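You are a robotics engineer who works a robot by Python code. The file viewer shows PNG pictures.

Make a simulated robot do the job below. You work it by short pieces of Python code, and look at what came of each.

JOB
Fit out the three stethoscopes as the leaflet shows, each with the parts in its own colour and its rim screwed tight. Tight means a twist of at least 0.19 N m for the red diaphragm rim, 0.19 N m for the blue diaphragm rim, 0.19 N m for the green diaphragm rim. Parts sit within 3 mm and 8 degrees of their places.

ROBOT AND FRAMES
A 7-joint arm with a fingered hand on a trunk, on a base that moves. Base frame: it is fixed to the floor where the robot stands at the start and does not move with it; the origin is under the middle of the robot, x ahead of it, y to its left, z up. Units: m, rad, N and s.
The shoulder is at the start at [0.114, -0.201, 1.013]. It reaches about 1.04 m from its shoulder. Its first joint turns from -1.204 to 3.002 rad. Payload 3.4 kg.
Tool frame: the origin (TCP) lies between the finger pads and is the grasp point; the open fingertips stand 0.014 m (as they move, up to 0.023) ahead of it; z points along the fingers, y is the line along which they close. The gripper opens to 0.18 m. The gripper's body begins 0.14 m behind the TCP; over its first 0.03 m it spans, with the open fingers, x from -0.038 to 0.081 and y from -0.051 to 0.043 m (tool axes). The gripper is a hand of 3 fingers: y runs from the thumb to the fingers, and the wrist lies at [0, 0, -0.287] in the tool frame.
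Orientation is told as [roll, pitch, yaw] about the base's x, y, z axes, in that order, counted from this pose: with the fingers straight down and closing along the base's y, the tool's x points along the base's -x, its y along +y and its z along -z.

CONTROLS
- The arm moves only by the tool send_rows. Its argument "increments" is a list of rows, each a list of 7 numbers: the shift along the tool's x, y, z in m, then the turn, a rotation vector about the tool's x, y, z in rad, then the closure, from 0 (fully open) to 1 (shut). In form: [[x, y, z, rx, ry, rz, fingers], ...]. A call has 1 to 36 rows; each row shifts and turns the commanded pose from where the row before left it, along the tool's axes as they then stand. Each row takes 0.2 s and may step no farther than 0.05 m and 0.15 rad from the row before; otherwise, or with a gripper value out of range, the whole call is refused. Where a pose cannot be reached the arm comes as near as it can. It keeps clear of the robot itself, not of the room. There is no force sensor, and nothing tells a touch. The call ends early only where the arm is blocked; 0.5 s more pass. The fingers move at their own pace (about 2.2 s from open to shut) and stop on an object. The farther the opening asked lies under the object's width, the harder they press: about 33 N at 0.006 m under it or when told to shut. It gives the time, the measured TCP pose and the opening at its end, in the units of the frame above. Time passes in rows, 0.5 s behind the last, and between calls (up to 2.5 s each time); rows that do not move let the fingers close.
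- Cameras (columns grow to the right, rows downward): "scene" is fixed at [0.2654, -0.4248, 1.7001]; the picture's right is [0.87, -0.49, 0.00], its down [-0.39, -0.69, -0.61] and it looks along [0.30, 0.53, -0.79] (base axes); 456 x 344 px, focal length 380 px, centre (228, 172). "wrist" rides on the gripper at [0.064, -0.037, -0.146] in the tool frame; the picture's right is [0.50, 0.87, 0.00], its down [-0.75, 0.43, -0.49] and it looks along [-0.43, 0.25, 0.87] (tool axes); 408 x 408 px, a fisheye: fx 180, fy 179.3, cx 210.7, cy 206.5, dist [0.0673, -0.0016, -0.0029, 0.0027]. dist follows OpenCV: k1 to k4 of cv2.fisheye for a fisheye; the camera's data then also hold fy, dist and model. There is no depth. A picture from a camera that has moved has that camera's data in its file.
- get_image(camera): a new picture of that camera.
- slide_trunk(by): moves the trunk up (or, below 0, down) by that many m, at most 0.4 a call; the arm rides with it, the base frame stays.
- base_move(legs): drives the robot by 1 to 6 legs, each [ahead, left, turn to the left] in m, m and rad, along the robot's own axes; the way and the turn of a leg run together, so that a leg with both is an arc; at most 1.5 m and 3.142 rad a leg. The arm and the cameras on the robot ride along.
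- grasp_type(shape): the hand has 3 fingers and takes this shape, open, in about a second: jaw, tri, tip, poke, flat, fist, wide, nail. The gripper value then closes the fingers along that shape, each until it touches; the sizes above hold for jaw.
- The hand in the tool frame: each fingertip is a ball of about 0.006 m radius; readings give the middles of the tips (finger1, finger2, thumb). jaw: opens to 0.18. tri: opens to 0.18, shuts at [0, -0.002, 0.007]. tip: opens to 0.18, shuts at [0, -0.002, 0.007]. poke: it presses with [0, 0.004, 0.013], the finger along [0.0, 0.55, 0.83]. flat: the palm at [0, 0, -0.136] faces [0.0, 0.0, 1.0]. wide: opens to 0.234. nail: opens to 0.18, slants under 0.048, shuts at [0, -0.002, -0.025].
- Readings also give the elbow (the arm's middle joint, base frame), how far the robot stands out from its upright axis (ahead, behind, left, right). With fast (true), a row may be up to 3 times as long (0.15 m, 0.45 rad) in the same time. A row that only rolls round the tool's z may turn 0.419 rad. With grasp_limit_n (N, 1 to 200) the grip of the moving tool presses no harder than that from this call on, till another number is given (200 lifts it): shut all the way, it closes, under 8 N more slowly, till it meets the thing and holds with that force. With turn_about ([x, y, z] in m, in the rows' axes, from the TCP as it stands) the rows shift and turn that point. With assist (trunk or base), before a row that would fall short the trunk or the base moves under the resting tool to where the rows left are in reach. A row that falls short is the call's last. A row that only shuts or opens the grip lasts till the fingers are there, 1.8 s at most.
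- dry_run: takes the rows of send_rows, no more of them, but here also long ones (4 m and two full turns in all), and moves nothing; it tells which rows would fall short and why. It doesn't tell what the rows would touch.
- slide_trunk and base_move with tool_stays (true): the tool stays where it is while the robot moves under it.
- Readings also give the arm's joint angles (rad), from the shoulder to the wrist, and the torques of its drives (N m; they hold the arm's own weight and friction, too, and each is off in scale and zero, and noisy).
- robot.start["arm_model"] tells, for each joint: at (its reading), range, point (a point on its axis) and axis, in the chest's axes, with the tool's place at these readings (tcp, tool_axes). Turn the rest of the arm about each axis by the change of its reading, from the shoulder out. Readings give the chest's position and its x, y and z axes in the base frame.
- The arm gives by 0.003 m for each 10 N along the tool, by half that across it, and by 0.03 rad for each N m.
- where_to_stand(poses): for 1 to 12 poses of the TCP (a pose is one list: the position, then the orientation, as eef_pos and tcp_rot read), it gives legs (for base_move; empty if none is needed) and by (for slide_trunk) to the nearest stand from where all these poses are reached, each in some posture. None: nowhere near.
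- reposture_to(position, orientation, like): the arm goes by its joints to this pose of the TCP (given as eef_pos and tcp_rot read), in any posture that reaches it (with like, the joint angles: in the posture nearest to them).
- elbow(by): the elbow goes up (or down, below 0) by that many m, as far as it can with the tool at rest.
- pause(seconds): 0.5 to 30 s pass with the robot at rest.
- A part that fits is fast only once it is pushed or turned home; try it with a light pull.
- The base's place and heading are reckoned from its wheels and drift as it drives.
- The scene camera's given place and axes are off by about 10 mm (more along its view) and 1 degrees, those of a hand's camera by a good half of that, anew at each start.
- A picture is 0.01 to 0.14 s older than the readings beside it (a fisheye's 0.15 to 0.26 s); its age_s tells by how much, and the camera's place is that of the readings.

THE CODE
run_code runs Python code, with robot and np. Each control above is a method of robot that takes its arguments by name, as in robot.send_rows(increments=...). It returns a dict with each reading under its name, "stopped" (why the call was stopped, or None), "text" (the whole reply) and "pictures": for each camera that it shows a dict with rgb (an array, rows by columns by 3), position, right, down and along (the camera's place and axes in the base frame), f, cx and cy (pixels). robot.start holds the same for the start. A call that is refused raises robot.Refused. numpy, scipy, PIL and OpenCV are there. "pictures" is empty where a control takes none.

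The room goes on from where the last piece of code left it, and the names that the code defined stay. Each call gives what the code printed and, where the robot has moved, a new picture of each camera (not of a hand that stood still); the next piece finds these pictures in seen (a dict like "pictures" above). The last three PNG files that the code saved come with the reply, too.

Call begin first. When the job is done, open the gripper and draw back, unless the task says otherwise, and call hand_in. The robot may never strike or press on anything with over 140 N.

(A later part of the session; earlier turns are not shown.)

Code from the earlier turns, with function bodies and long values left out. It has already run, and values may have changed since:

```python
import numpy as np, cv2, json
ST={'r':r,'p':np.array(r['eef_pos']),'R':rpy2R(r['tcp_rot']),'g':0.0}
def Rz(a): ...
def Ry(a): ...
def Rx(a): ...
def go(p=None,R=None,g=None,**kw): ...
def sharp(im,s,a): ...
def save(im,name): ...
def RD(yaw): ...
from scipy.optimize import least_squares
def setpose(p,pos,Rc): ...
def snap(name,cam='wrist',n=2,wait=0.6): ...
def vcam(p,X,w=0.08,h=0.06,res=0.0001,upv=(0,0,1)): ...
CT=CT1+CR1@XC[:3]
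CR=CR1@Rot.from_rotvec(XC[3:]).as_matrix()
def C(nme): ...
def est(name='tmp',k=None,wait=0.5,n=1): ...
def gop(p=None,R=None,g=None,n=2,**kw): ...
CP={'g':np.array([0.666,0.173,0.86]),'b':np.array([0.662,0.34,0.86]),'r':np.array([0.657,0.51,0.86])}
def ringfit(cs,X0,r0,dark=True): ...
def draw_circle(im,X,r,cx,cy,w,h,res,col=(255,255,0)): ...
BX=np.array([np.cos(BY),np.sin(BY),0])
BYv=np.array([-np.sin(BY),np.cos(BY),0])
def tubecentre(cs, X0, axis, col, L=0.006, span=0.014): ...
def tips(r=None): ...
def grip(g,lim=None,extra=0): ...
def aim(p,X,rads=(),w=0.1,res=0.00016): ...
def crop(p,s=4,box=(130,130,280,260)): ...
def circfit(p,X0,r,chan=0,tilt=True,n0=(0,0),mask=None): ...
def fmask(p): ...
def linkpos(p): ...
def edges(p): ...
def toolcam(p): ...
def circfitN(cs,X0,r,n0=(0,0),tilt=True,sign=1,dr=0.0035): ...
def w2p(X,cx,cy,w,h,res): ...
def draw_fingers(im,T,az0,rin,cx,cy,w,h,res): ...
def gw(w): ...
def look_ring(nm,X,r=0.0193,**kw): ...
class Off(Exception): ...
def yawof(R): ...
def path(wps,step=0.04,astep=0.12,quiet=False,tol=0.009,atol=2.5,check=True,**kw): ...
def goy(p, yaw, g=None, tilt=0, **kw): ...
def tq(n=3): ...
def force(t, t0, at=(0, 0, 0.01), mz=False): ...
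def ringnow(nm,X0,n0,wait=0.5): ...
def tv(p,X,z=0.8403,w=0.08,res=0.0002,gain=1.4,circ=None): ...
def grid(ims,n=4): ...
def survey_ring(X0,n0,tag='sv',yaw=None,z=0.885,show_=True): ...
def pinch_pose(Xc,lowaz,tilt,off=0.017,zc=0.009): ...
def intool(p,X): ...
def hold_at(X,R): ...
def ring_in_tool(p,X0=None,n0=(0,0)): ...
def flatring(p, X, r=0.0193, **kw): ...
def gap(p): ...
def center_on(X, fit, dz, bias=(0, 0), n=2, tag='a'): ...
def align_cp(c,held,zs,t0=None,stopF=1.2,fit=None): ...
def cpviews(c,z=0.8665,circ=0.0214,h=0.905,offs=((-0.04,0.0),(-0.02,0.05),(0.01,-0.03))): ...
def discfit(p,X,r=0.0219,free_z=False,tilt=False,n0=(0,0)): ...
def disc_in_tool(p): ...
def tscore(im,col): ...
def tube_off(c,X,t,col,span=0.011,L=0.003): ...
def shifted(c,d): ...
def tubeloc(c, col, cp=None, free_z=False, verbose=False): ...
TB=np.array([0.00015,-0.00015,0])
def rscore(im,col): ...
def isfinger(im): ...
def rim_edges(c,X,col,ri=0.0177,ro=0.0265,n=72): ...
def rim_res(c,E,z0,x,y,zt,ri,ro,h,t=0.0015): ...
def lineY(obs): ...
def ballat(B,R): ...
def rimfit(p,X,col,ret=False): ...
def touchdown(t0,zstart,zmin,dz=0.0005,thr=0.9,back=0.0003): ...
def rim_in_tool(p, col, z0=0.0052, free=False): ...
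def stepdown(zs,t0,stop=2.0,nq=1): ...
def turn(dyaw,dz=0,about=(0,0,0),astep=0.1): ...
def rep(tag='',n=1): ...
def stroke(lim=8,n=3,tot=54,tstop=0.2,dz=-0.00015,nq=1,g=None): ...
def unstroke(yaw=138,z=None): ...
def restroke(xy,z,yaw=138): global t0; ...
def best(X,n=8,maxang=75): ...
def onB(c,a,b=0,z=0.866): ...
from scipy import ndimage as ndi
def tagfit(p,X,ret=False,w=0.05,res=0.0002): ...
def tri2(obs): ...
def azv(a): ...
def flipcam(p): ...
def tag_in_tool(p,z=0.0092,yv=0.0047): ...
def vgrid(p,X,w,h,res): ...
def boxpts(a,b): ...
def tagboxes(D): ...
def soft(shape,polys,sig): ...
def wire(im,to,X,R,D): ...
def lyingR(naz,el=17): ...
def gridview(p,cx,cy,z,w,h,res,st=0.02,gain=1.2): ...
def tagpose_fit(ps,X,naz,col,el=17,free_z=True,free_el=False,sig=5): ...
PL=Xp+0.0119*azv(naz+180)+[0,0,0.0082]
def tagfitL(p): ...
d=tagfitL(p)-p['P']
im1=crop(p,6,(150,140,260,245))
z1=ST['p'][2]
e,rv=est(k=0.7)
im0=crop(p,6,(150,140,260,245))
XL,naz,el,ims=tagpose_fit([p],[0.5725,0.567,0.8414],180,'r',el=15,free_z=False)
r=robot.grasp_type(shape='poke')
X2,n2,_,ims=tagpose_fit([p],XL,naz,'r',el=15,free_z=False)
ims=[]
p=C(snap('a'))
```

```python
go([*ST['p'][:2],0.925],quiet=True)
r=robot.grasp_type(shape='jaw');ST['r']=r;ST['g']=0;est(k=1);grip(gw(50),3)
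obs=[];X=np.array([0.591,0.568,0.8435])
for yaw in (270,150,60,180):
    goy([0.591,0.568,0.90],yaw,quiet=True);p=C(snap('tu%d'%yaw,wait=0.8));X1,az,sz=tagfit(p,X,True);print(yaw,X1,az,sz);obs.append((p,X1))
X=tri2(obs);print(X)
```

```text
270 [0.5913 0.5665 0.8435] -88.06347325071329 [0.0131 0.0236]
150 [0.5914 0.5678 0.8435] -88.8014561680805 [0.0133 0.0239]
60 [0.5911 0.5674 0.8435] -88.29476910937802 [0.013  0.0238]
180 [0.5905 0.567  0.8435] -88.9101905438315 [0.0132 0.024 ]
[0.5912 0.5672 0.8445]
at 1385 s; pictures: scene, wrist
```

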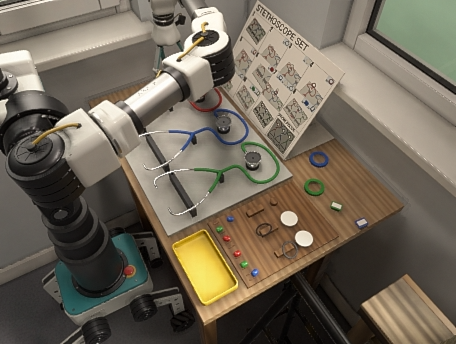

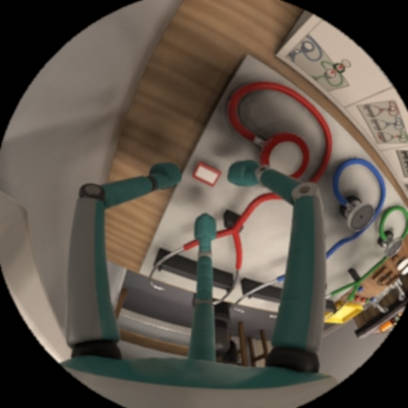

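```python
PT_=np.array([0,0.0096,0.008]);TILT=10
def RT(yaw,tl=TILT): return RD(yaw)@Rx(tl)
def tag_pick(X,yaw,tl=TILT,wopen=36,lim=2):
    R=RT(yaw,tl);off=-R@PT_+[0,0,-0.0015];grip(gw(wopen),3)
    go(X+off+[0,0,0.03],R,quiet=True,step=0.02)
    p=center_on(X+off,lambda p:tagfit(p,X)[0]+off,0.0)
    p=C(snap('a'));ims=[crop(p,5,(150,140,260,245))]
    grip(gw(18),lim);print(tips())
    p=C(snap('a'));ims.append(crop(p,5,(150,140,260,245)));h0=tag_held(p,tl)
    go(ST['p']+[0,0,0.005],quiet=True,step=0.0025);print(tips())
    p=C(snap('b'));ims.append(crop(p,5,(150,140,260,245)));h=tag_held(p,tl)
    save(np.hstack(ims),'a.png');return h
def tag_held(p,tl=TILT,zp=0.008):
    # label centre in the tool frame, taking the plate as level when the hand is tilted by tl
    R=RT(90,tl);q=setpose(p,R@CT,R@CR);X0=R@np.array([0,0.0096,zp])+[0,0,0.0015]
    X,az,sz=tagfit(q,X0,True);print('  tag off pinch mm',np.round((X-X0)*1000,1),'az %.1f'%az,'size',np.round(sz*1000,1));return R.T@X,az
X=np.array([0.5912,0.5672,0.844])
heldT,azT=tag_pick(X,181.5)
```

```text
gop [0.591  0.5753 0.864 ] [array([-0.7, -1.5,  0.6]), array([-0.1,  1.1, -0.3])] [-0.18  0.22  0.12] q [ 1.68 -0.09 -1.65  1.34 -1.51  1.32 -0.18]
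  rel TCP mm [ -0.1  -0.2 -11.9] z err -0.1
  rel TCP mm [-0.5  0.1 -3.6] z err -0.4
  rel TCP mm [ 1.  -0.7 -0.3] z err 0.3
w 0.0228 r [19.7 16.8 16.6] z [6.9 6.9 7.2]
  tag off pinch mm [1.  0.2 0. ] az -0.4 size [13.2 23.4]
w 0.0233 r [19.7 16.8 14.8] z [6.9 6.9 7.1]
  tag off pinch mm [1.  0.2 0. ] az -0.7 size [13.2 23.5]
at 1398 s; pictures: scene, wrist, a.png
```

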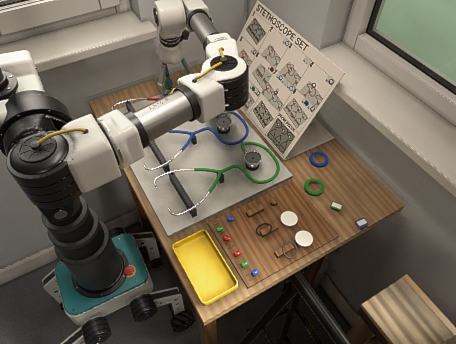

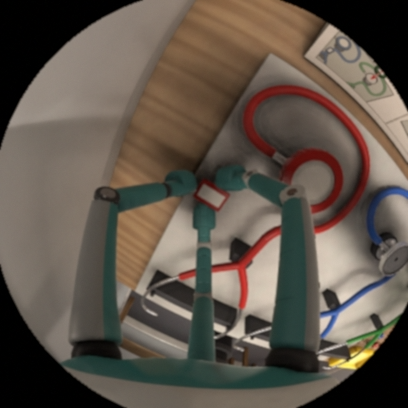

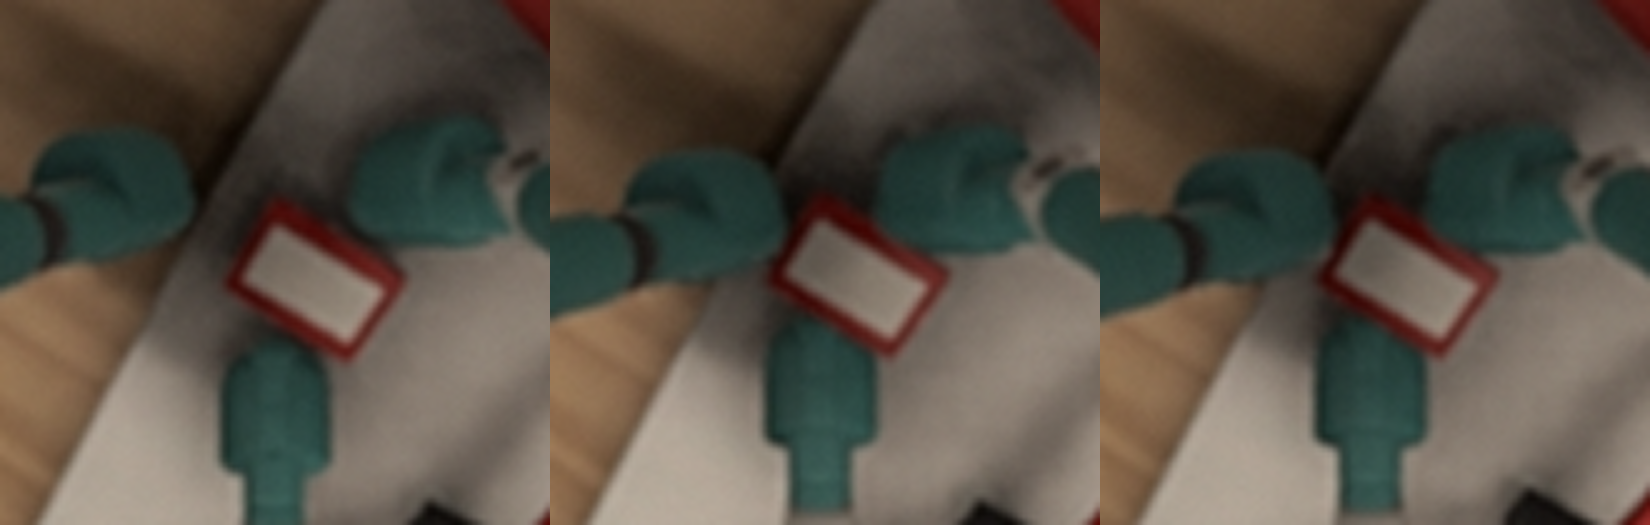

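```python
yawP=91.76-azT;RP=RT(yawP);offT=RP@heldT
go([*ST['p'][:2],0.8905-offT[2]],quiet=True,step=0.008);print(tips())
TT=onB('r',0.0845)
P=TT-offT;P[2]=0.8905-offT[2]
gop(P,RP,step=0.012,astep=0.1);print(tips())
p=C(snap('a'));h,az=tag_held(p)
c_=tubeloc(p,'r',verbose=True)-TB;print('cp by tube',c_,'rim',rimfit(p,[*CP['r'][:2],0.871],'r',ret=True),'CP',CP['r'])
Xh=p['P']+p['R']@h;print('tag',Xh,'along',(c_-Xh)@BX,'side',(Xh-c_)@BYv)
t0=tq(3)
save(np.hstack([tv(p,TT,z=0.866,w=0.12,res=0.0002,gain=1.2),tv(p,TT,z=Xh[2],w=0.12,res=0.0002,gain=1.2)]),'a.png')
for k in ('rt0','rt1','rt2'):
    q=C(k);c2=tubeloc(q,'r')-TB;o=[tube_off(q,onB('r',a),BX,'r') for a in (0.074,0.08,0.086,0.092)];print(k,c2,[None if x is None else np.round(x[1]*(x[0]@BYv)/abs(x[0]@BYv)**2*1000,1) for x in o])
```

```text
w 0.0233 r [19.7 16.8 14.8] z [6.9 6.9 7.1]
gop [0.5807 0.5056 0.8985] [array([-1.4, -0.2, -3.1]), array([0.6, 1.4, 0.5])] [ 0.01  0.37 -0.22] q [ 1.88 -0.05 -1.71  1.57 -1.54  1.42  1.58]
w 0.0233 r [19.7 16.8 14.8] z [6.9 6.9 7.1]
  tag off pinch mm [1.1 0.  0. ] az -1.3 size [13.3 23.5]
   tubeloc n 42 rms 0.17
cp by tube [0.6576 0.5081 0.8648] rim (array([0.6567, 0.5073, 0.871 ]), 138, np.float64(1.3787968299186182)) CP [0.6582 0.5081 0.8648]
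tag [0.5727 0.5052 0.8913] along 0.08498058016001121 side -0.0002903238728317521
rt0 [0.6579 0.5084 0.8648] [np.float64(0.4), np.float64(0.4), np.float64(0.5), np.float64(0.4)]
rt1 [0.6586 0.5086 0.8648] [np.float64(0.6), np.float64(0.7), np.float64(0.8), np.float64(1.0)]
rt2 [0.6581 0.5074 0.8648] [np.float64(-0.6), np.float64(-0.6), np.float64(-0.5), None]
at 1407 s; pictures: scene, wrist, a.png
```

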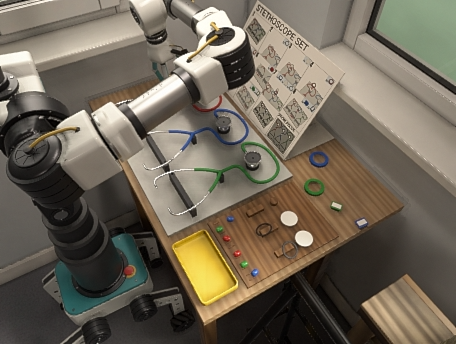

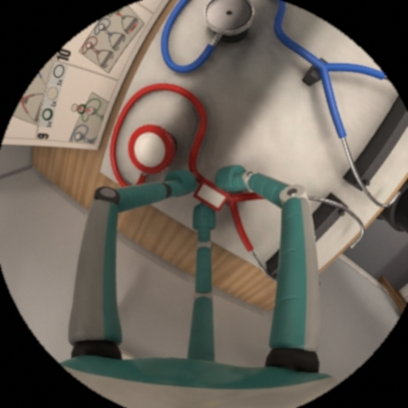

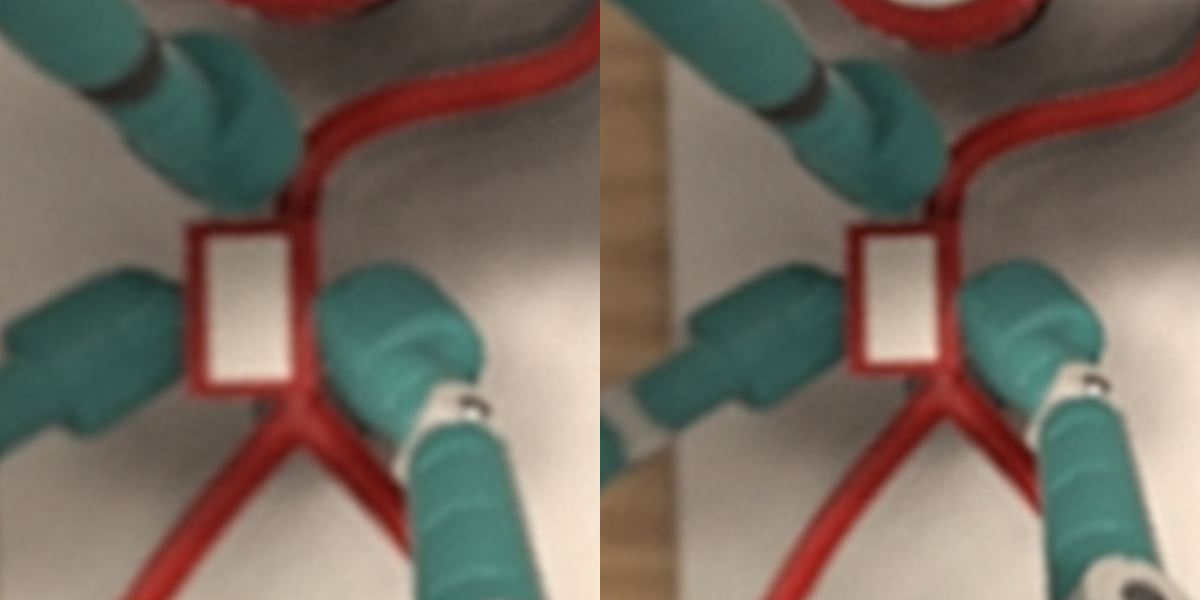

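```python
def tag_down(col,tops,along=0.0845,stop=1.3,side=0.0,corr_=True):
    for zt in tops:
        go([*ST['p'][:2],zt-offT[2]],quiet=True,step=0.002);F=force(tq(1),t0,at=PT_)
        p=C(snap('a',wait=0));h,az=tag_held(p);c_=tubeloc(p,col)-TB;Xh=p['P']+p['R']@h;a=(c_-Xh)@BX;s=(Xh-c_)@BYv
        print('top %.4f meas %.4f along %.1f side %.1f F'%(zt,Xh[2],a*1000,s*1000),np.round(F,1),'w %.1f'%(1000*ST['r']['gripper_width']))
        if F[2]>stop: return True
        if corr_ and zt>0.883: go(ST['p']+0.6*((a-along)*BX-(s-side)*BYv),quiet=True)
    return False
tag_down('r',[0.887,0.885,0.8835,0.882,0.881,0.880,0.879,0.878,0.877,0.876,0.875,0.874,0.873],side=-0.0002)
p=C('a');save(np.hstack([tv(p,TT,z=0.874,w=0.12,res=0.0002,gain=1.3),cv2.resize(crop(p,5,(150,140,260,245)),(600,600))]),'a.png')
```

```text
tag off pinch mm [ 1.1 -0.   0. ] az -1.2 size [13.3 23.3]
top 0.8870 meas 0.8878 along 84.2 side -1.4 F [-0.   0.  -0.3] w 23.3
  tag off pinch mm [ 1. -0.  0.] az -1.1 size [13.3 23.2]
top 0.8850 meas 0.8853 along 83.9 side -0.9 F [-0.1  0.  -0.1] w 23.3
  tag off pinch mm [ 1.1 -0.   0. ] az -1.2 size [13.3 23.3]
top 0.8835 meas 0.8850 along 84.9 side -0.2 F [ 0.  -0.1  0.4] w 23.3
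  tag off pinch mm [ 1. -0.  0.] az -1.2 size [13.2 23.2]
top 0.8820 meas 0.8828 along 84.8 side 0.2 F [ 0.1  0.1 -0.1] w 23.3
  tag off pinch mm [ 1. -0.  0.] az -1.4 size [13.2 23.2]
top 0.8810 meas 0.8832 along 84.6 side 0.6 F [-0.1  0.1 -0.1] w 23.3
  tag off pinch mm [ 1. -0.  0.] az -1.6 size [13.2 23.1]
top 0.8800 meas 0.8813 along 84.9 side 0.6 F [ 0.   0.1 -0.4] w 23.3
  tag off pinch mm [ 1. -0.  0.] az -1.1 size [13.2 23.2]
top 0.8790 meas 0.8805 along 84.7 side -0.0 F [-0.   0.  -0.1] w 23.3
  tag off pinch mm [1.1 0.1 0. ] az -1.0 size [13.4 23.5]
top 0.8780 meas 0.8785 along 84.8 side -0.3 F [0.1 0.7 0.2] w 23.3
  tag off pinch mm [1.  0.1 0. ] az -1.2 size [13.4 23.2]
top 0.8770 meas 0.8778 along 84.7 side -0.2 F [ 0.   0.4 -0. ] w 23.4
  tag off pinch mm [1.1 0.1 0. ] az 0.8 size [13.4 23.2]
top 0.8760 meas 0.8767 along 85.2 side -0.0 F [0.1 0.2 0.2] w 23.4
  tag off pinch mm [1.2 0.3 0. ] az 0.5 size [13.5 23.6]
top 0.8750 meas 0.8747 along 85.0 side -0.0 F [0.1 0.5 0.6] w 23.4
  tag off pinch mm [1.2 0.3 0. ] az 0.2 size [13.5 23.8]
top 0.8740 meas 0.8748 along 84.9 side -0.0 F [-0.1  0.6  0.2] w 23.4
  tag off pinch mm [1.2 0.4 0. ] az -0.0 size [13.6 23.6]
top 0.8730 meas 0.8750 along 85.3 side -0.2 F [0.  0.8 0.6] w 23.4
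at 1422 s; pictures: scene, wrist, a.png
```

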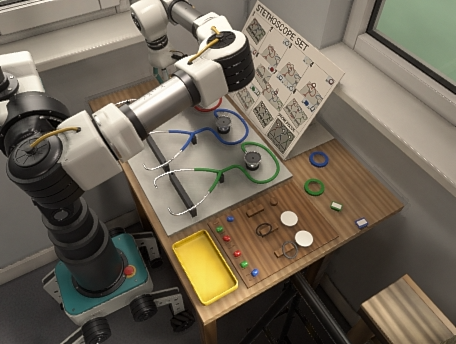

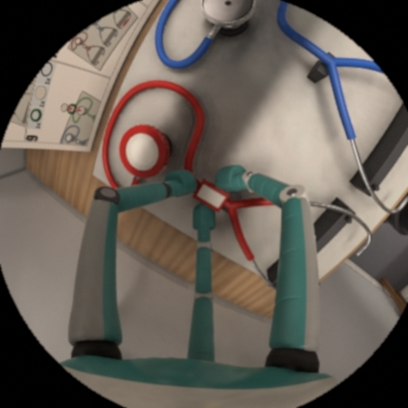

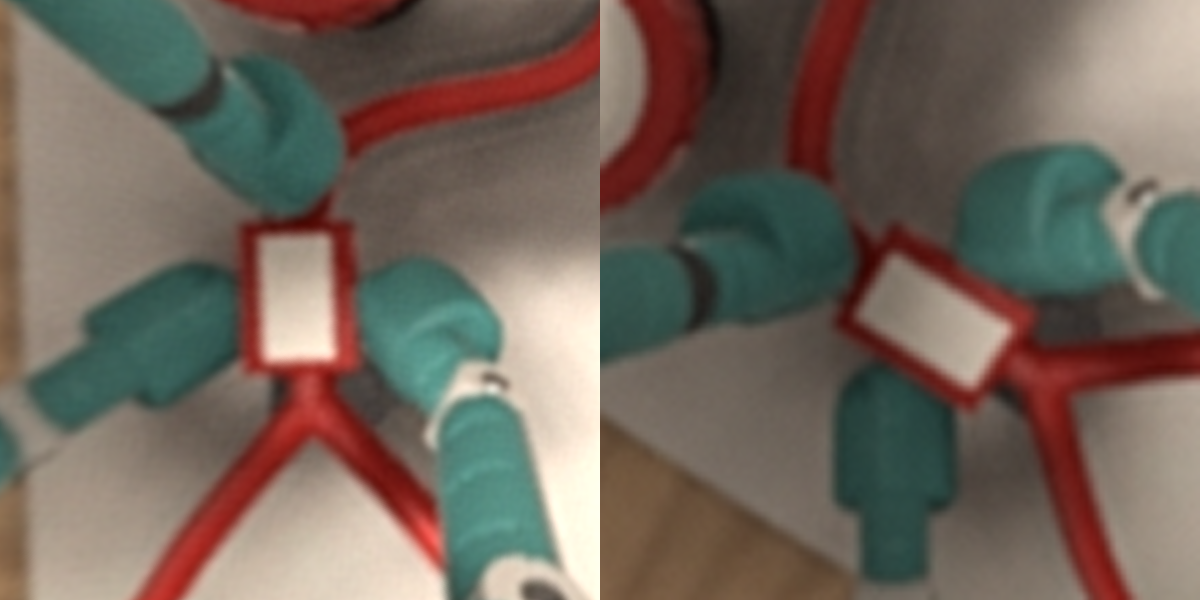

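```python
tag_down('r',[0.872,0.871])
grip(gw(36),3);go(ST['p']+[0,0,0.02],quiet=True,step=0.006)
def tag_check(col,yaws=(92,182,272),z=0.905,z0=0.874):
    T=onB(col,0.0845,z=z0);obs=[];ims=[];cs=[]
    for yaw in yaws:
        goy([T[0],T[1],z],yaw,quiet=True);p=C(snap('tc%d'%yaw,wait=0.8));c_=tubeloc(p,col)-TB
        X1,az,sz=tagfit(p,T,True);sh=CP[col]-c_;sh[2]=0
        q=dict(p);q['position']=p['position']+sh;obs.append((q,X1+sh));print(' ',yaw,'az %.1f'%az,np.round(sz*1000,1),np.round(sh*1000,1))
        ims.append(np.clip(sharp(vcam(p,T-[0,0,0.004],0.07,0.06,0.00016),5,0.8)*1.4,0,255))
    X=tri2(obs);print('tag top',X,'along %.1f side %.1f'%(1000*(CP[col]-X)@BX,1000*(X-CP[col])@BYv));save(np.hstack(ims),'a.png');return X
grip(gw(60),3)
Xt=tag_check('r',(40,130,220,300))
```

```text
tag off pinch mm [1.2 0.4 0. ] az -0.9 size [13.7 23.8]
top 0.8720 meas 0.8747 along 85.2 side -0.1 F [0.2 1.  3.3] w 23.4
  40 az 1.7 [13.5 24.4] [-0.9 -0.3  0. ]
  130 az 2.4 [13.1 23.3] [ 0.1 -0.1  0. ]
  220 az 2.1 [13.1 23.4] [-0.4 -0.4  0. ]
  300 az 1.8 [13.4 24.6] [0.3 0.1 0. ]
tag top [0.5739 0.505  0.8758] along 84.3 side -0.6
at 1441 s; pictures: scene, wrist, a.png
```

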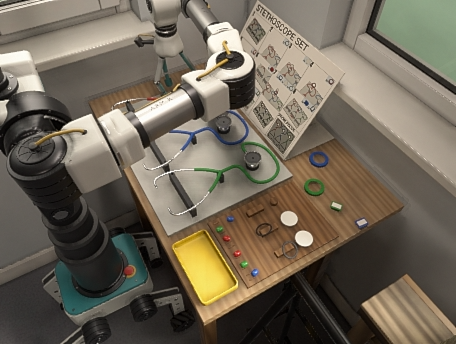

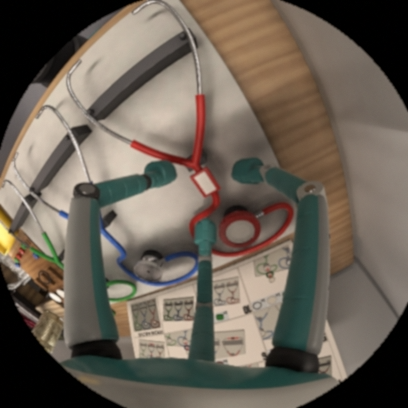

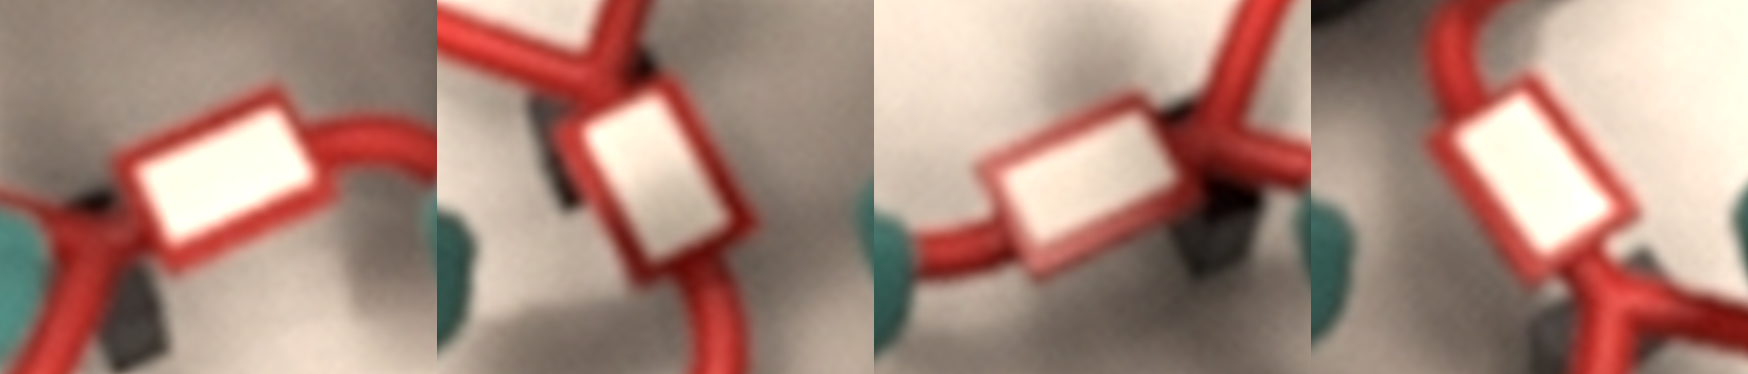

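```python
def shape(s):
    r=robot.grasp_type(shape=s);ST['r']=r;ST['g']=0;est(k=1)
def tag_press(col,X,yaw=182,fmax=14,zt=0.875):
    global t0
    goy([X[0],X[1],0.915],yaw,quiet=True);shape('poke')
    gop([X[0],X[1],zt+0.0145+0.004],RD(yaw),step=0.008)
    p=C(snap('a'));c_=tubeloc(p,col)-TB;d=(X-CP[col]+c_)-p['P'];print('off',np.round(d*1000,1),ST['r']['fingertips'][2]);go(ST['p']+np.r_[0.7*d[:2],0],quiet=True)
    t0=tq(3);z=zt+0.0145+0.002
    while z>zt+0.0145-0.014:
        go([*ST['p'][:2],z],quiet=True,step=0.002);F=force(tq(1),t0);p=C(snap('a',wait=0,n=1))
        print('cmd %.4f meas %.4f'%(z,p['P'][2]),'F',np.round(F,1),np.round(1000*np.array(ST['r']['fingertips'][2]),1))
        if F[2]>fmax: break
        z-=0.0007
    return p
p=tag_press('r',Xt)
save(crop(p,5,(150,140,260,245)),'a.png')
```

```text
gop [0.5739 0.505  0.8935] [array([0.9, 1.8, 0. ]), array([ 0.1, -0.9, -0.6])] [-0.31  0.02 -0.24] q [ 1.76 -0.04 -1.63  1.45 -1.48  1.52 -0.12]
off [  0.7   0.6 -17.9] [-0.0002, -0.0006, 0.0082]
cmd 0.8915 meas 0.8907 F [-0.2 -0.1  0.2] [-0.2 -0.6  8.2]
cmd 0.8908 meas 0.8904 F [-0.3  0.1  1.6] [-0.2 -0.6  8.2]
cmd 0.8901 meas 0.8899 F [-0.1 -0.   1.2] [-0.1  0.1  6.5]
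cmd 0.8894 meas 0.8902 F [0.9 0.6 2.4] [-0.1  0.1  6.5]
cmd 0.8887 meas 0.8909 F [0.7 1.5 4.5] [0.1 0.4 8.1]
cmd 0.8880 meas 0.8904 F [0.6 0.9 5.5] [-0.5  0.8  6.7]
cmd 0.8873 meas 0.8902 F [0.3 0.1 6.1] [-0.4  0.1  7. ]
cmd 0.8866 meas 0.8906 F [0.5 0.4 8.5] [0.4 1.2 6.9]
cmd 0.8859 meas 0.8906 F [ 0.6  0.5 10.4] [0.4 1.2 6.9]
cmd 0.8852 meas 0.8900 F [ 0.6 -0.2 12.3] [0.4 1.2 6.9]
cmd 0.8845 meas 0.8901 F [ 0.7 -0.2 13. ] [0.4 1.2 6.9]
cmd 0.8838 meas 0.8903 F [ 0.6 -0.7 15.4] [0.4 1.2 6.9]
at 1464 s; pictures: scene, wrist, a.png
```

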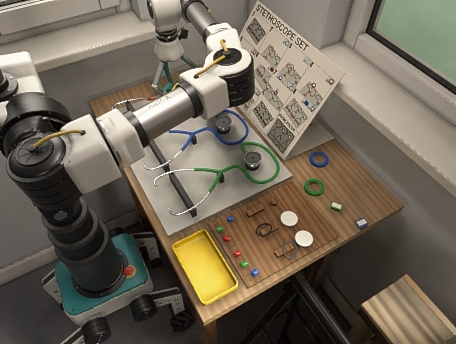

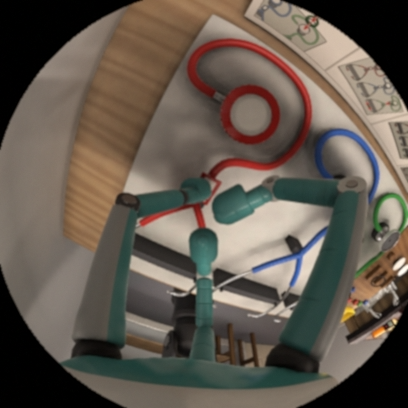

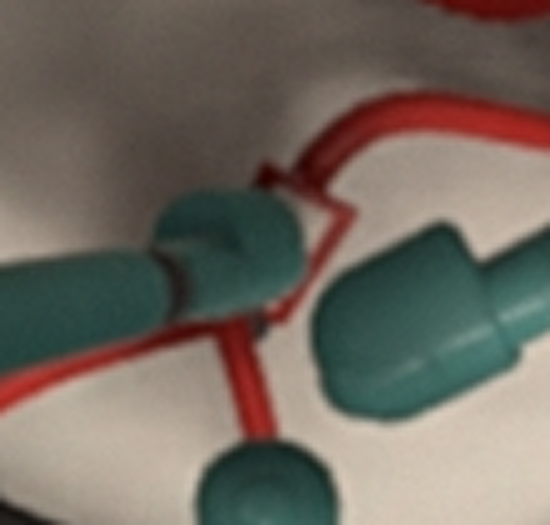

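```python
z=ST['p'][2]
for i in range(10):
    z-=0.0007
    go([*ST['p'][:2],z],quiet=True,step=0.002);F=force(tq(1),t0);p=C(snap('a',wait=0,n=1))
    print('cmd %.4f meas %.4f'%(z,p['P'][2]),'F',np.round(F,1),np.round(1000*np.array(ST['r']['fingertips'][2]),1))
    if F[2]>27: break
go([*ST['p'][:2],0.8945],quiet=True,step=0.003);t0=tq(2)
zc=touchdown(t0,0.8925,0.884,thr=0.9,back=0.003)
P=onB('r',0.1055,-0.0003,z=0.8935);go(P,quiet=True,step=0.006);t0=tq(2)
zc2=touchdown(t0,0.8895,0.880,thr=0.9,back=0.001);p=C(snap('a'));print(p['P'])
save(crop(p,5,(150,140,260,245)),'a.png')
go([*ST['p'][:2],0.90],quiet=True,step=0.006)
```

```text
cmd 0.8831 meas 0.8902 F [ 0.9 -0.7 17. ] [-0.1  0.   7.4]
cmd 0.8824 meas 0.8902 F [ 0.1 -1.7 19.7] [0.1 1.7 7. ]
cmd 0.8817 meas 0.8901 F [-0.4 -1.2 21.3] [0.1 1.7 7. ]
t 1467.7 stop None p [0.575  0.5055 0.8904] err mm [0.6 0.1 9.4] rot err deg [ 0.35 -0.1   0.33] w 0.0 q [1.754, -0.047, -1.635, 1.44, -1.48, 1.513, -0.133]
: [14.7, 0.63, 1.64, -0.95, -0.61, -0.52, 0.03]
elbow: [0.5752, 0.1494, 1.1963]
joints allow a turn about the tool's z of: [3.142, -2.793]
trunk travel left (down, up): [-0.273, 0.269]
robot x, y, heading: [0.1425, 0.3007, 0.001]
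stands out: [0.537, 0.273, 0.263, 0.266]
chest position: [0.1748, 0.3013, 1.1664]
chest axes: [[0.995, -0.0019, -0.0995], [0.0022, 1.0, 0.0026], [0.0995, -0.0028, 0.995]]
Traceback (most recent call last):
  File "code139", line 4, in <module>
    go([*ST['p'][:2],z],quiet=True,step=0.002);F=force(tq(1),t0);p=C(snap('a',wait=0,n=1))
    ~~^^^^^^^^^^^^^^^^^^^^^^^^^^^^^^^^^^^^^^^^
  File "code6", line 34, in go
    return path([(ST['p'] if p is None else p,ST['R'] if R is None else R,ST['g'] if g is None else g)],**kw)
  File "code51", line 26, in path
    raise Off('move fell short, was blocked or is off')
Off: move fell short, was blocked or is off
at 1468 s; pictures: scene, wrist
```

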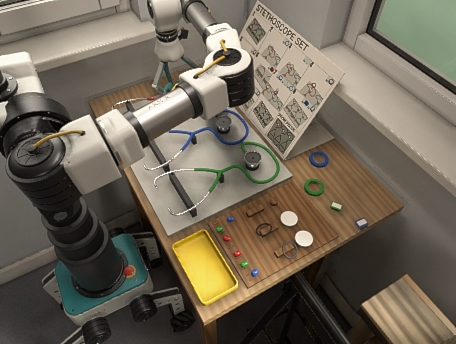

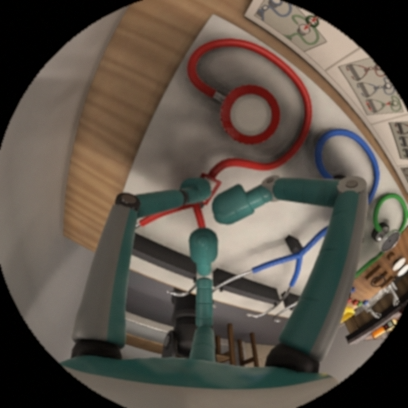

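```python
go([*ST['p'][:2],0.8945],quiet=True,step=0.003,tol=0.015);t0=tq(2)
zc=touchdown(t0,0.8925,0.884,thr=0.9,back=0.003)
P=onB('r',0.1075,-0.0003,z=0.8935);go(P,quiet=True,step=0.006);t0=tq(2)
zc2=touchdown(t0,0.8895,0.880,thr=0.9,back=0.001);p=C(snap('a'));print(p['P'])
save(crop(p,5,(150,140,260,245)),'a.png')
go([*ST['p'][:2],0.91],quiet=True,step=0.006)
```

```text
touch at cmd z 0.8911 F [0.  0.2 3. ]
  touch at cmd z 0.8872 F [0.2 0.5 1.9]
[0.5516 0.5025 0.8886]
at 1490 s; pictures: scene, wrist, a.png
```

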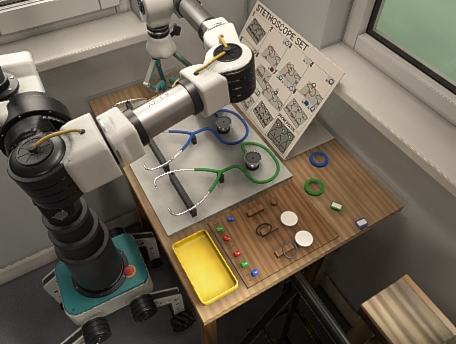

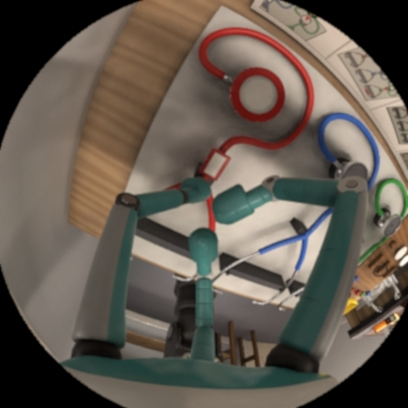

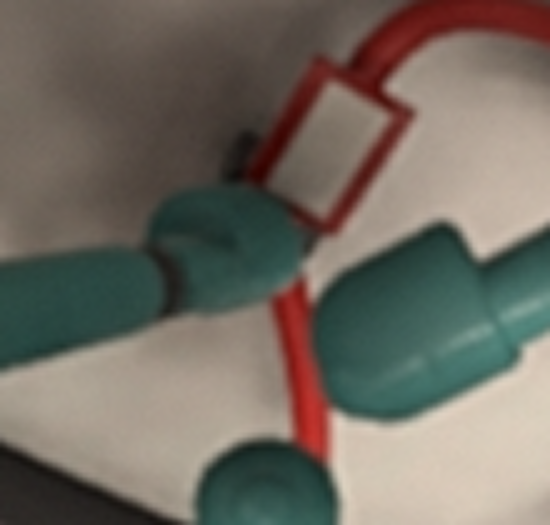

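```python
go([*ST['p'][:2],0.92],quiet=True);shape('jaw');grip(gw(36),3)
X=np.array([0.5739,0.505,0.8755]);goy(X+[0,0,0.04],92,quiet=True)
R=RT(91.8,12);off=-R@PT_+[0,0,-0.0015]
go(X+off+[0,0,0.03],R,quiet=True,step=0.02)
p=center_on(X+off,lambda p:tagfit(p,X)[0]+off,0.0)
t0=tq(4);grip(gw(18),3);print(tips(),np.round(force(tq(2),t0,at=PT_),1))
for i in range(4):
    go(ST['p']+[0,0,0.0005],quiet=True);F=force(tq(2),t0,at=PT_);p=C(snap('a',wait=0));tag_held(p,12);print(np.round(F,1),p['P'],tips())
    if F[2]<-2: break
grip(gw(36),3);go(ST['p']+[0,0,0.02],quiet=True,step=0.006)
grip(gw(60),3)
Xt=tag_check('r',(40,130,220,300))
```

```text
gop [0.5816 0.5052 0.8958] [array([-0.8,  1. ,  2.2]), array([1. , 1. , 0.6])] [ 0.03 -0.03  0.11] q [ 1.91 -0.06 -1.73  1.59 -1.55  1.4   1.62]
  rel TCP mm [ -0.4   1.2 -11.6] z err -0.4
  rel TCP mm [ 0.5  1.  -3. ] z err -1.0
  rel TCP mm [ 0.6 -0.1  1.1] z err -1.1
w 0.0232 r [18.2 16.9 13.9] z [7.  6.9 6.4] [-1.3 -0.1 -0.6]
  tag off pinch mm [0.5 0.3 0. ] az 0.1 size [13.8 25. ]
[-1.3 -0.1 -0.5] [0.5805 0.5059 0.8825] w 0.0232 r [18.2 16.9 13.9] z [7.  6.9 6.4]
  tag off pinch mm [0.3 0.2 0. ] az -0.0 size [13.7 25. ]
[-1.3 -0.4 -1.1] [0.5805 0.5062 0.8837] w 0.0232 r [18.2 16.9 13.9] z [7.  6.9 6.4]
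  tag off pinch mm [-0.2 -0.3  0. ] az 0.4 size [13.6 24.8]
[-1.6 -0.8 -2.3] [0.5813 0.5064 0.8843] w 0.0234 r [19.  16.9 13.9] z [6.6 6.9 6.4]
  40 az 1.9 [13.5 24.5] [-0.5 -0.6  0. ]
  130 az 2.8 [13.1 23.8] [ 0.2 -0.3  0. ]
  220 az 2.1 [13.2 23.4] [ 0.1 -0.2  0. ]
  300 az 1.6 [13.5 24.6] [ 0.  -0.4  0. ]
tag top [0.5739 0.5055 0.8762] along 84.3 side -0.1
at 1537 s; pictures: scene, wrist, a.png
```

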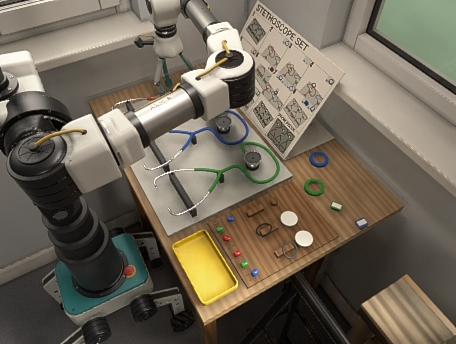

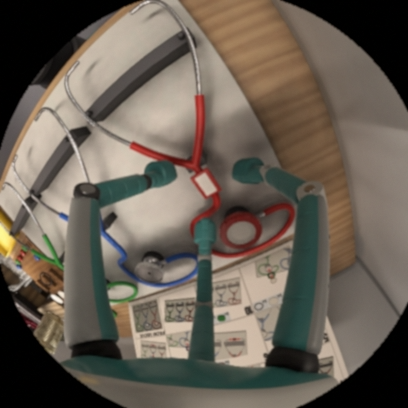

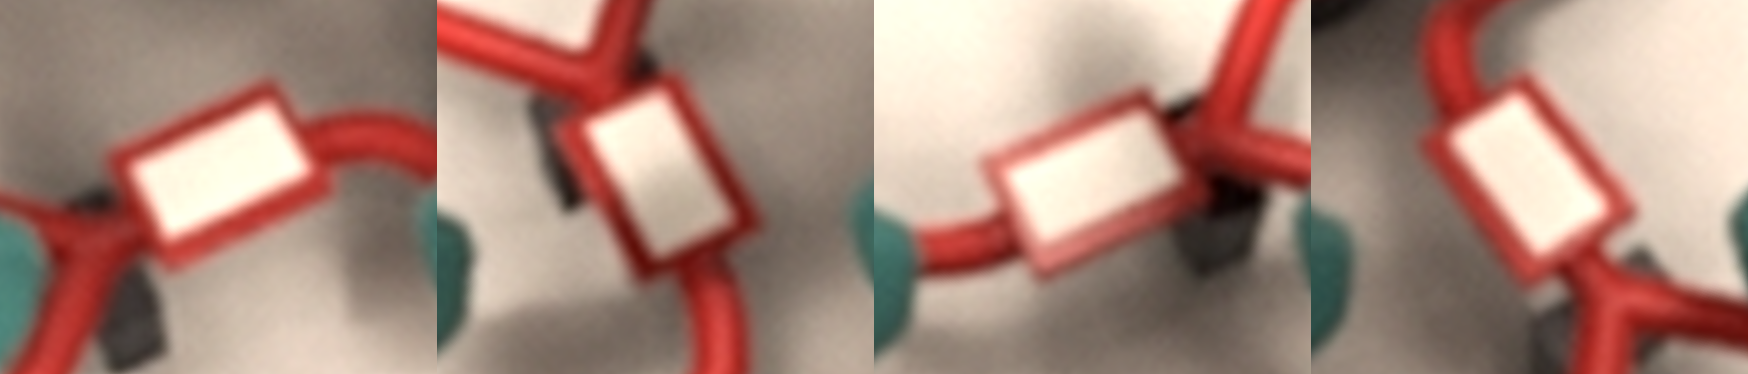

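```python
ET={'r1':np.array([0.4925,-0.0514,0.835]),'r2':np.array([0.490,-0.003,0.835]),'g1':np.array([0.4936,-0.0834,0.835]),'g2':np.array([0.4864,0.029,0.835]),'b1':np.array([0.5054,-0.1135,0.835]),'b2':np.array([0.525,0.043,0.835])}
b=best(ET['r1'],12,72);print(b)
ims=[]
for D,k,*_ in b:
    im=np.clip(sharp(vcam(C(k),ET['r1'],0.036,0.03,0.00009),9,0.8)*1.1,0,255).astype(np.uint8).copy();cv2.putText(im,k,(5,20),0,0.6,(255,255,0),1);ims.append(im)
save(grid(ims,4),'a.png')
```

```text
[(np.float64(0.126), 't3', 28, 39, 106), (np.float64(0.126), 't3b', 28, 39, 106), (np.float64(0.145), 't1', 23, 40, 165), (np.float64(0.153), 't2', 28, 38, -155), (np.float64(0.183), 'gk2', 63, 72, -117), (np.float64(0.186), 'e2', 61, 82, 155), (np.float64(0.197), 'gk3', 56, 57, -107), (np.float64(0.197), 'gq4', 54, 75, 133), (np.float64(0.199), 'e3', 49, 68, 128), (np.float64(0.2), 'pa4', 21, 77, 57), (np.float64(0.206), 'p3', 22, 82, -155), (np.float64(0.208), 'gk1', 55, 57, 176)]
at 1537 s; pictures: a.png
```

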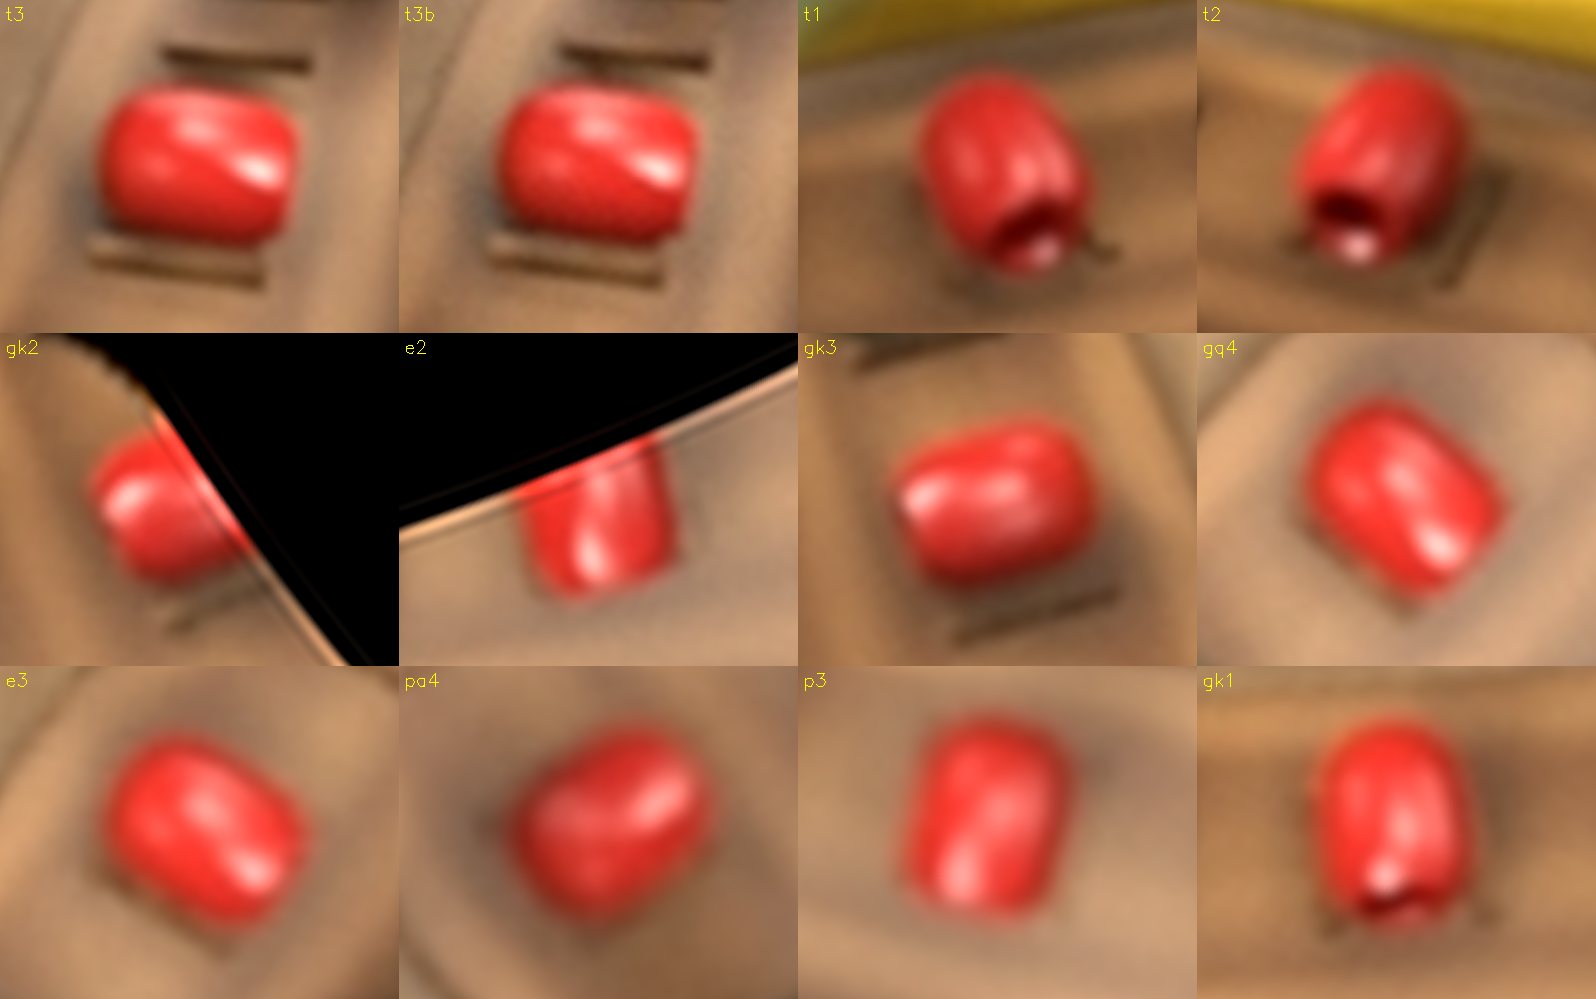

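```python
EP=np.array([[-9,1.5],[-8.5,3.4],[-7.5,4.9],[-6,6.1],[-4,6.8],[-2,7.0],[2,6.9],[5,6.5],[7.5,5.8],[8.7,5.0],[9,4.2]])/1000
def tippts(EP=EP):
    a=np.linspace(0,2*np.pi,20,endpoint=False);return np.array([[s,r*np.cos(t),r*np.sin(t)] for s,r in EP for t in a])
TP=tippts()
def tipR(az,el=0): return Rz(az)@Ry(-el)
def tipscore(im,col):
    s=im.sum(-1)+30
    if col=='r': return (im[...,0]-2*im[...,1]+0.9*im[...,2])/s
    if col=='b': return (im[...,2]-im[...,1])/s
    return (im[...,1]-0.5*im[...,0]-0.5*im[...,2])/s
def tip_fit(ps,X,az,col,free_z=False,el=0,free_el=False,scale=False,sig=3.5,fing=True):
    data=[];X=np.array(X,float)
    for p in ps:
        im,to=vgrid(p,X,0.032,0.032,0.0002);s=tipscore(im,col)
        m0=soft(s.shape,[to(X+TP@tipR(az,el).T)],1)>0.5
        core=ndi.binary_erosion(m0,iterations=12);hi=np.percentile(s[core],35);s=np.minimum(s,hi)
        fg=isfinger(im) if col!='g' else (isfinger(im)&(im[...,2]>0.72*im[...,1]))
        ok=~ndi.binary_dilation(fg,iterations=4) if fing else np.ones_like(m0)
        ok&=ndi.binary_dilation(m0,iterations=20)&~ndi.binary_erosion(m0,iterations=18)
        data.append((im,to,s,ok))
    act=[0,1,3]+([2] if free_z else [])+([4] if free_el else [])+([5,6] if scale else [])
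    z0=np.r_[X*1000,az,el,1,1];h=np.array([0.2,0.2,0.2,2,2,0.02,0.02])
    def pts(z): return z[:3]/1000+(TP*[z[5],z[6],z[6]])@tipR(z[3],z[4]).T
    def full(y): z=z0.copy();z[act]=y;return z
    def res(y):
        P=pts(full(y));out=[]
        for im,to,s,ok in data:
            m=soft(s.shape,[to(P)],sig);A=np.c_[m[ok],np.ones(ok.sum())];c=np.linalg.lstsq(A,s[ok],rcond=None)[0];out.append((A@c-s[ok])[::2]/max(c[0],0.02))
        return np.concatenate(out)
    def jac(y): return np.stack([(res(y+np.eye(len(y))[i]*h[j])-res(y-np.eye(len(y))[i]*h[j]))/(2*h[j]) for i,j in enumerate(act)],1)
    s=least_squares(res,z0[act],jac=jac,max_nfev=12,x_scale=h[act]);z=full(s.x);ims=[]
    for im,to,_,ok in data:
        im=np.clip(sharp(cv2.resize(im,None,fx=2.5,fy=2.5,interpolation=cv2.INTER_CUBIC),8,0.8)*1.2,0,255).astype(np.uint8).copy()
        hh=cv2.convexHull(((to(pts(z))+.5)*2.5-.5).astype(np.float32));cv2.polylines(im,[np.round(hh*16).astype(np.int32)],True,(255,255,0),1,cv2.LINE_AA,4)
        e=(to(z[:3]/1000+tipR(z[3],z[4])[:,0]*0.009)+.5)*2.5;cv2.circle(im,(int(e[0]),int(e[1])),3,(255,255,255),-1);ims.append(im)
    return z[:3]/1000,z[3],z[4],ims,z[5:],s.fun.std()
X,az,el_,ims,sc_,rm=tip_fit([C(k) for k in ('t1','t2','t3','pa0','pa1','pa2','pa4','e3')],ET['r1'],0,'r',free_z=True,free_el=True,scale=True);print(X,az,el_,sc_,rm)
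save(grid(ims,4),'a.png')
ims=[]
for k in ('pa0','pa1','pa2','pa4'):
    ims.append(gridview(C(k),0.465,-0.05,0.845,0.06,0.06,0.00015,st=0.01,gain=1.0))
save(grid(ims,4),'b.png')
```

```text
[ 0.4929 -0.0517  0.8354] 0.5978688201323227 0.06350322486580043 [0.9773 1.0314] 0.14839603401610743
at 1537 s; pictures: a.png, b.png
```

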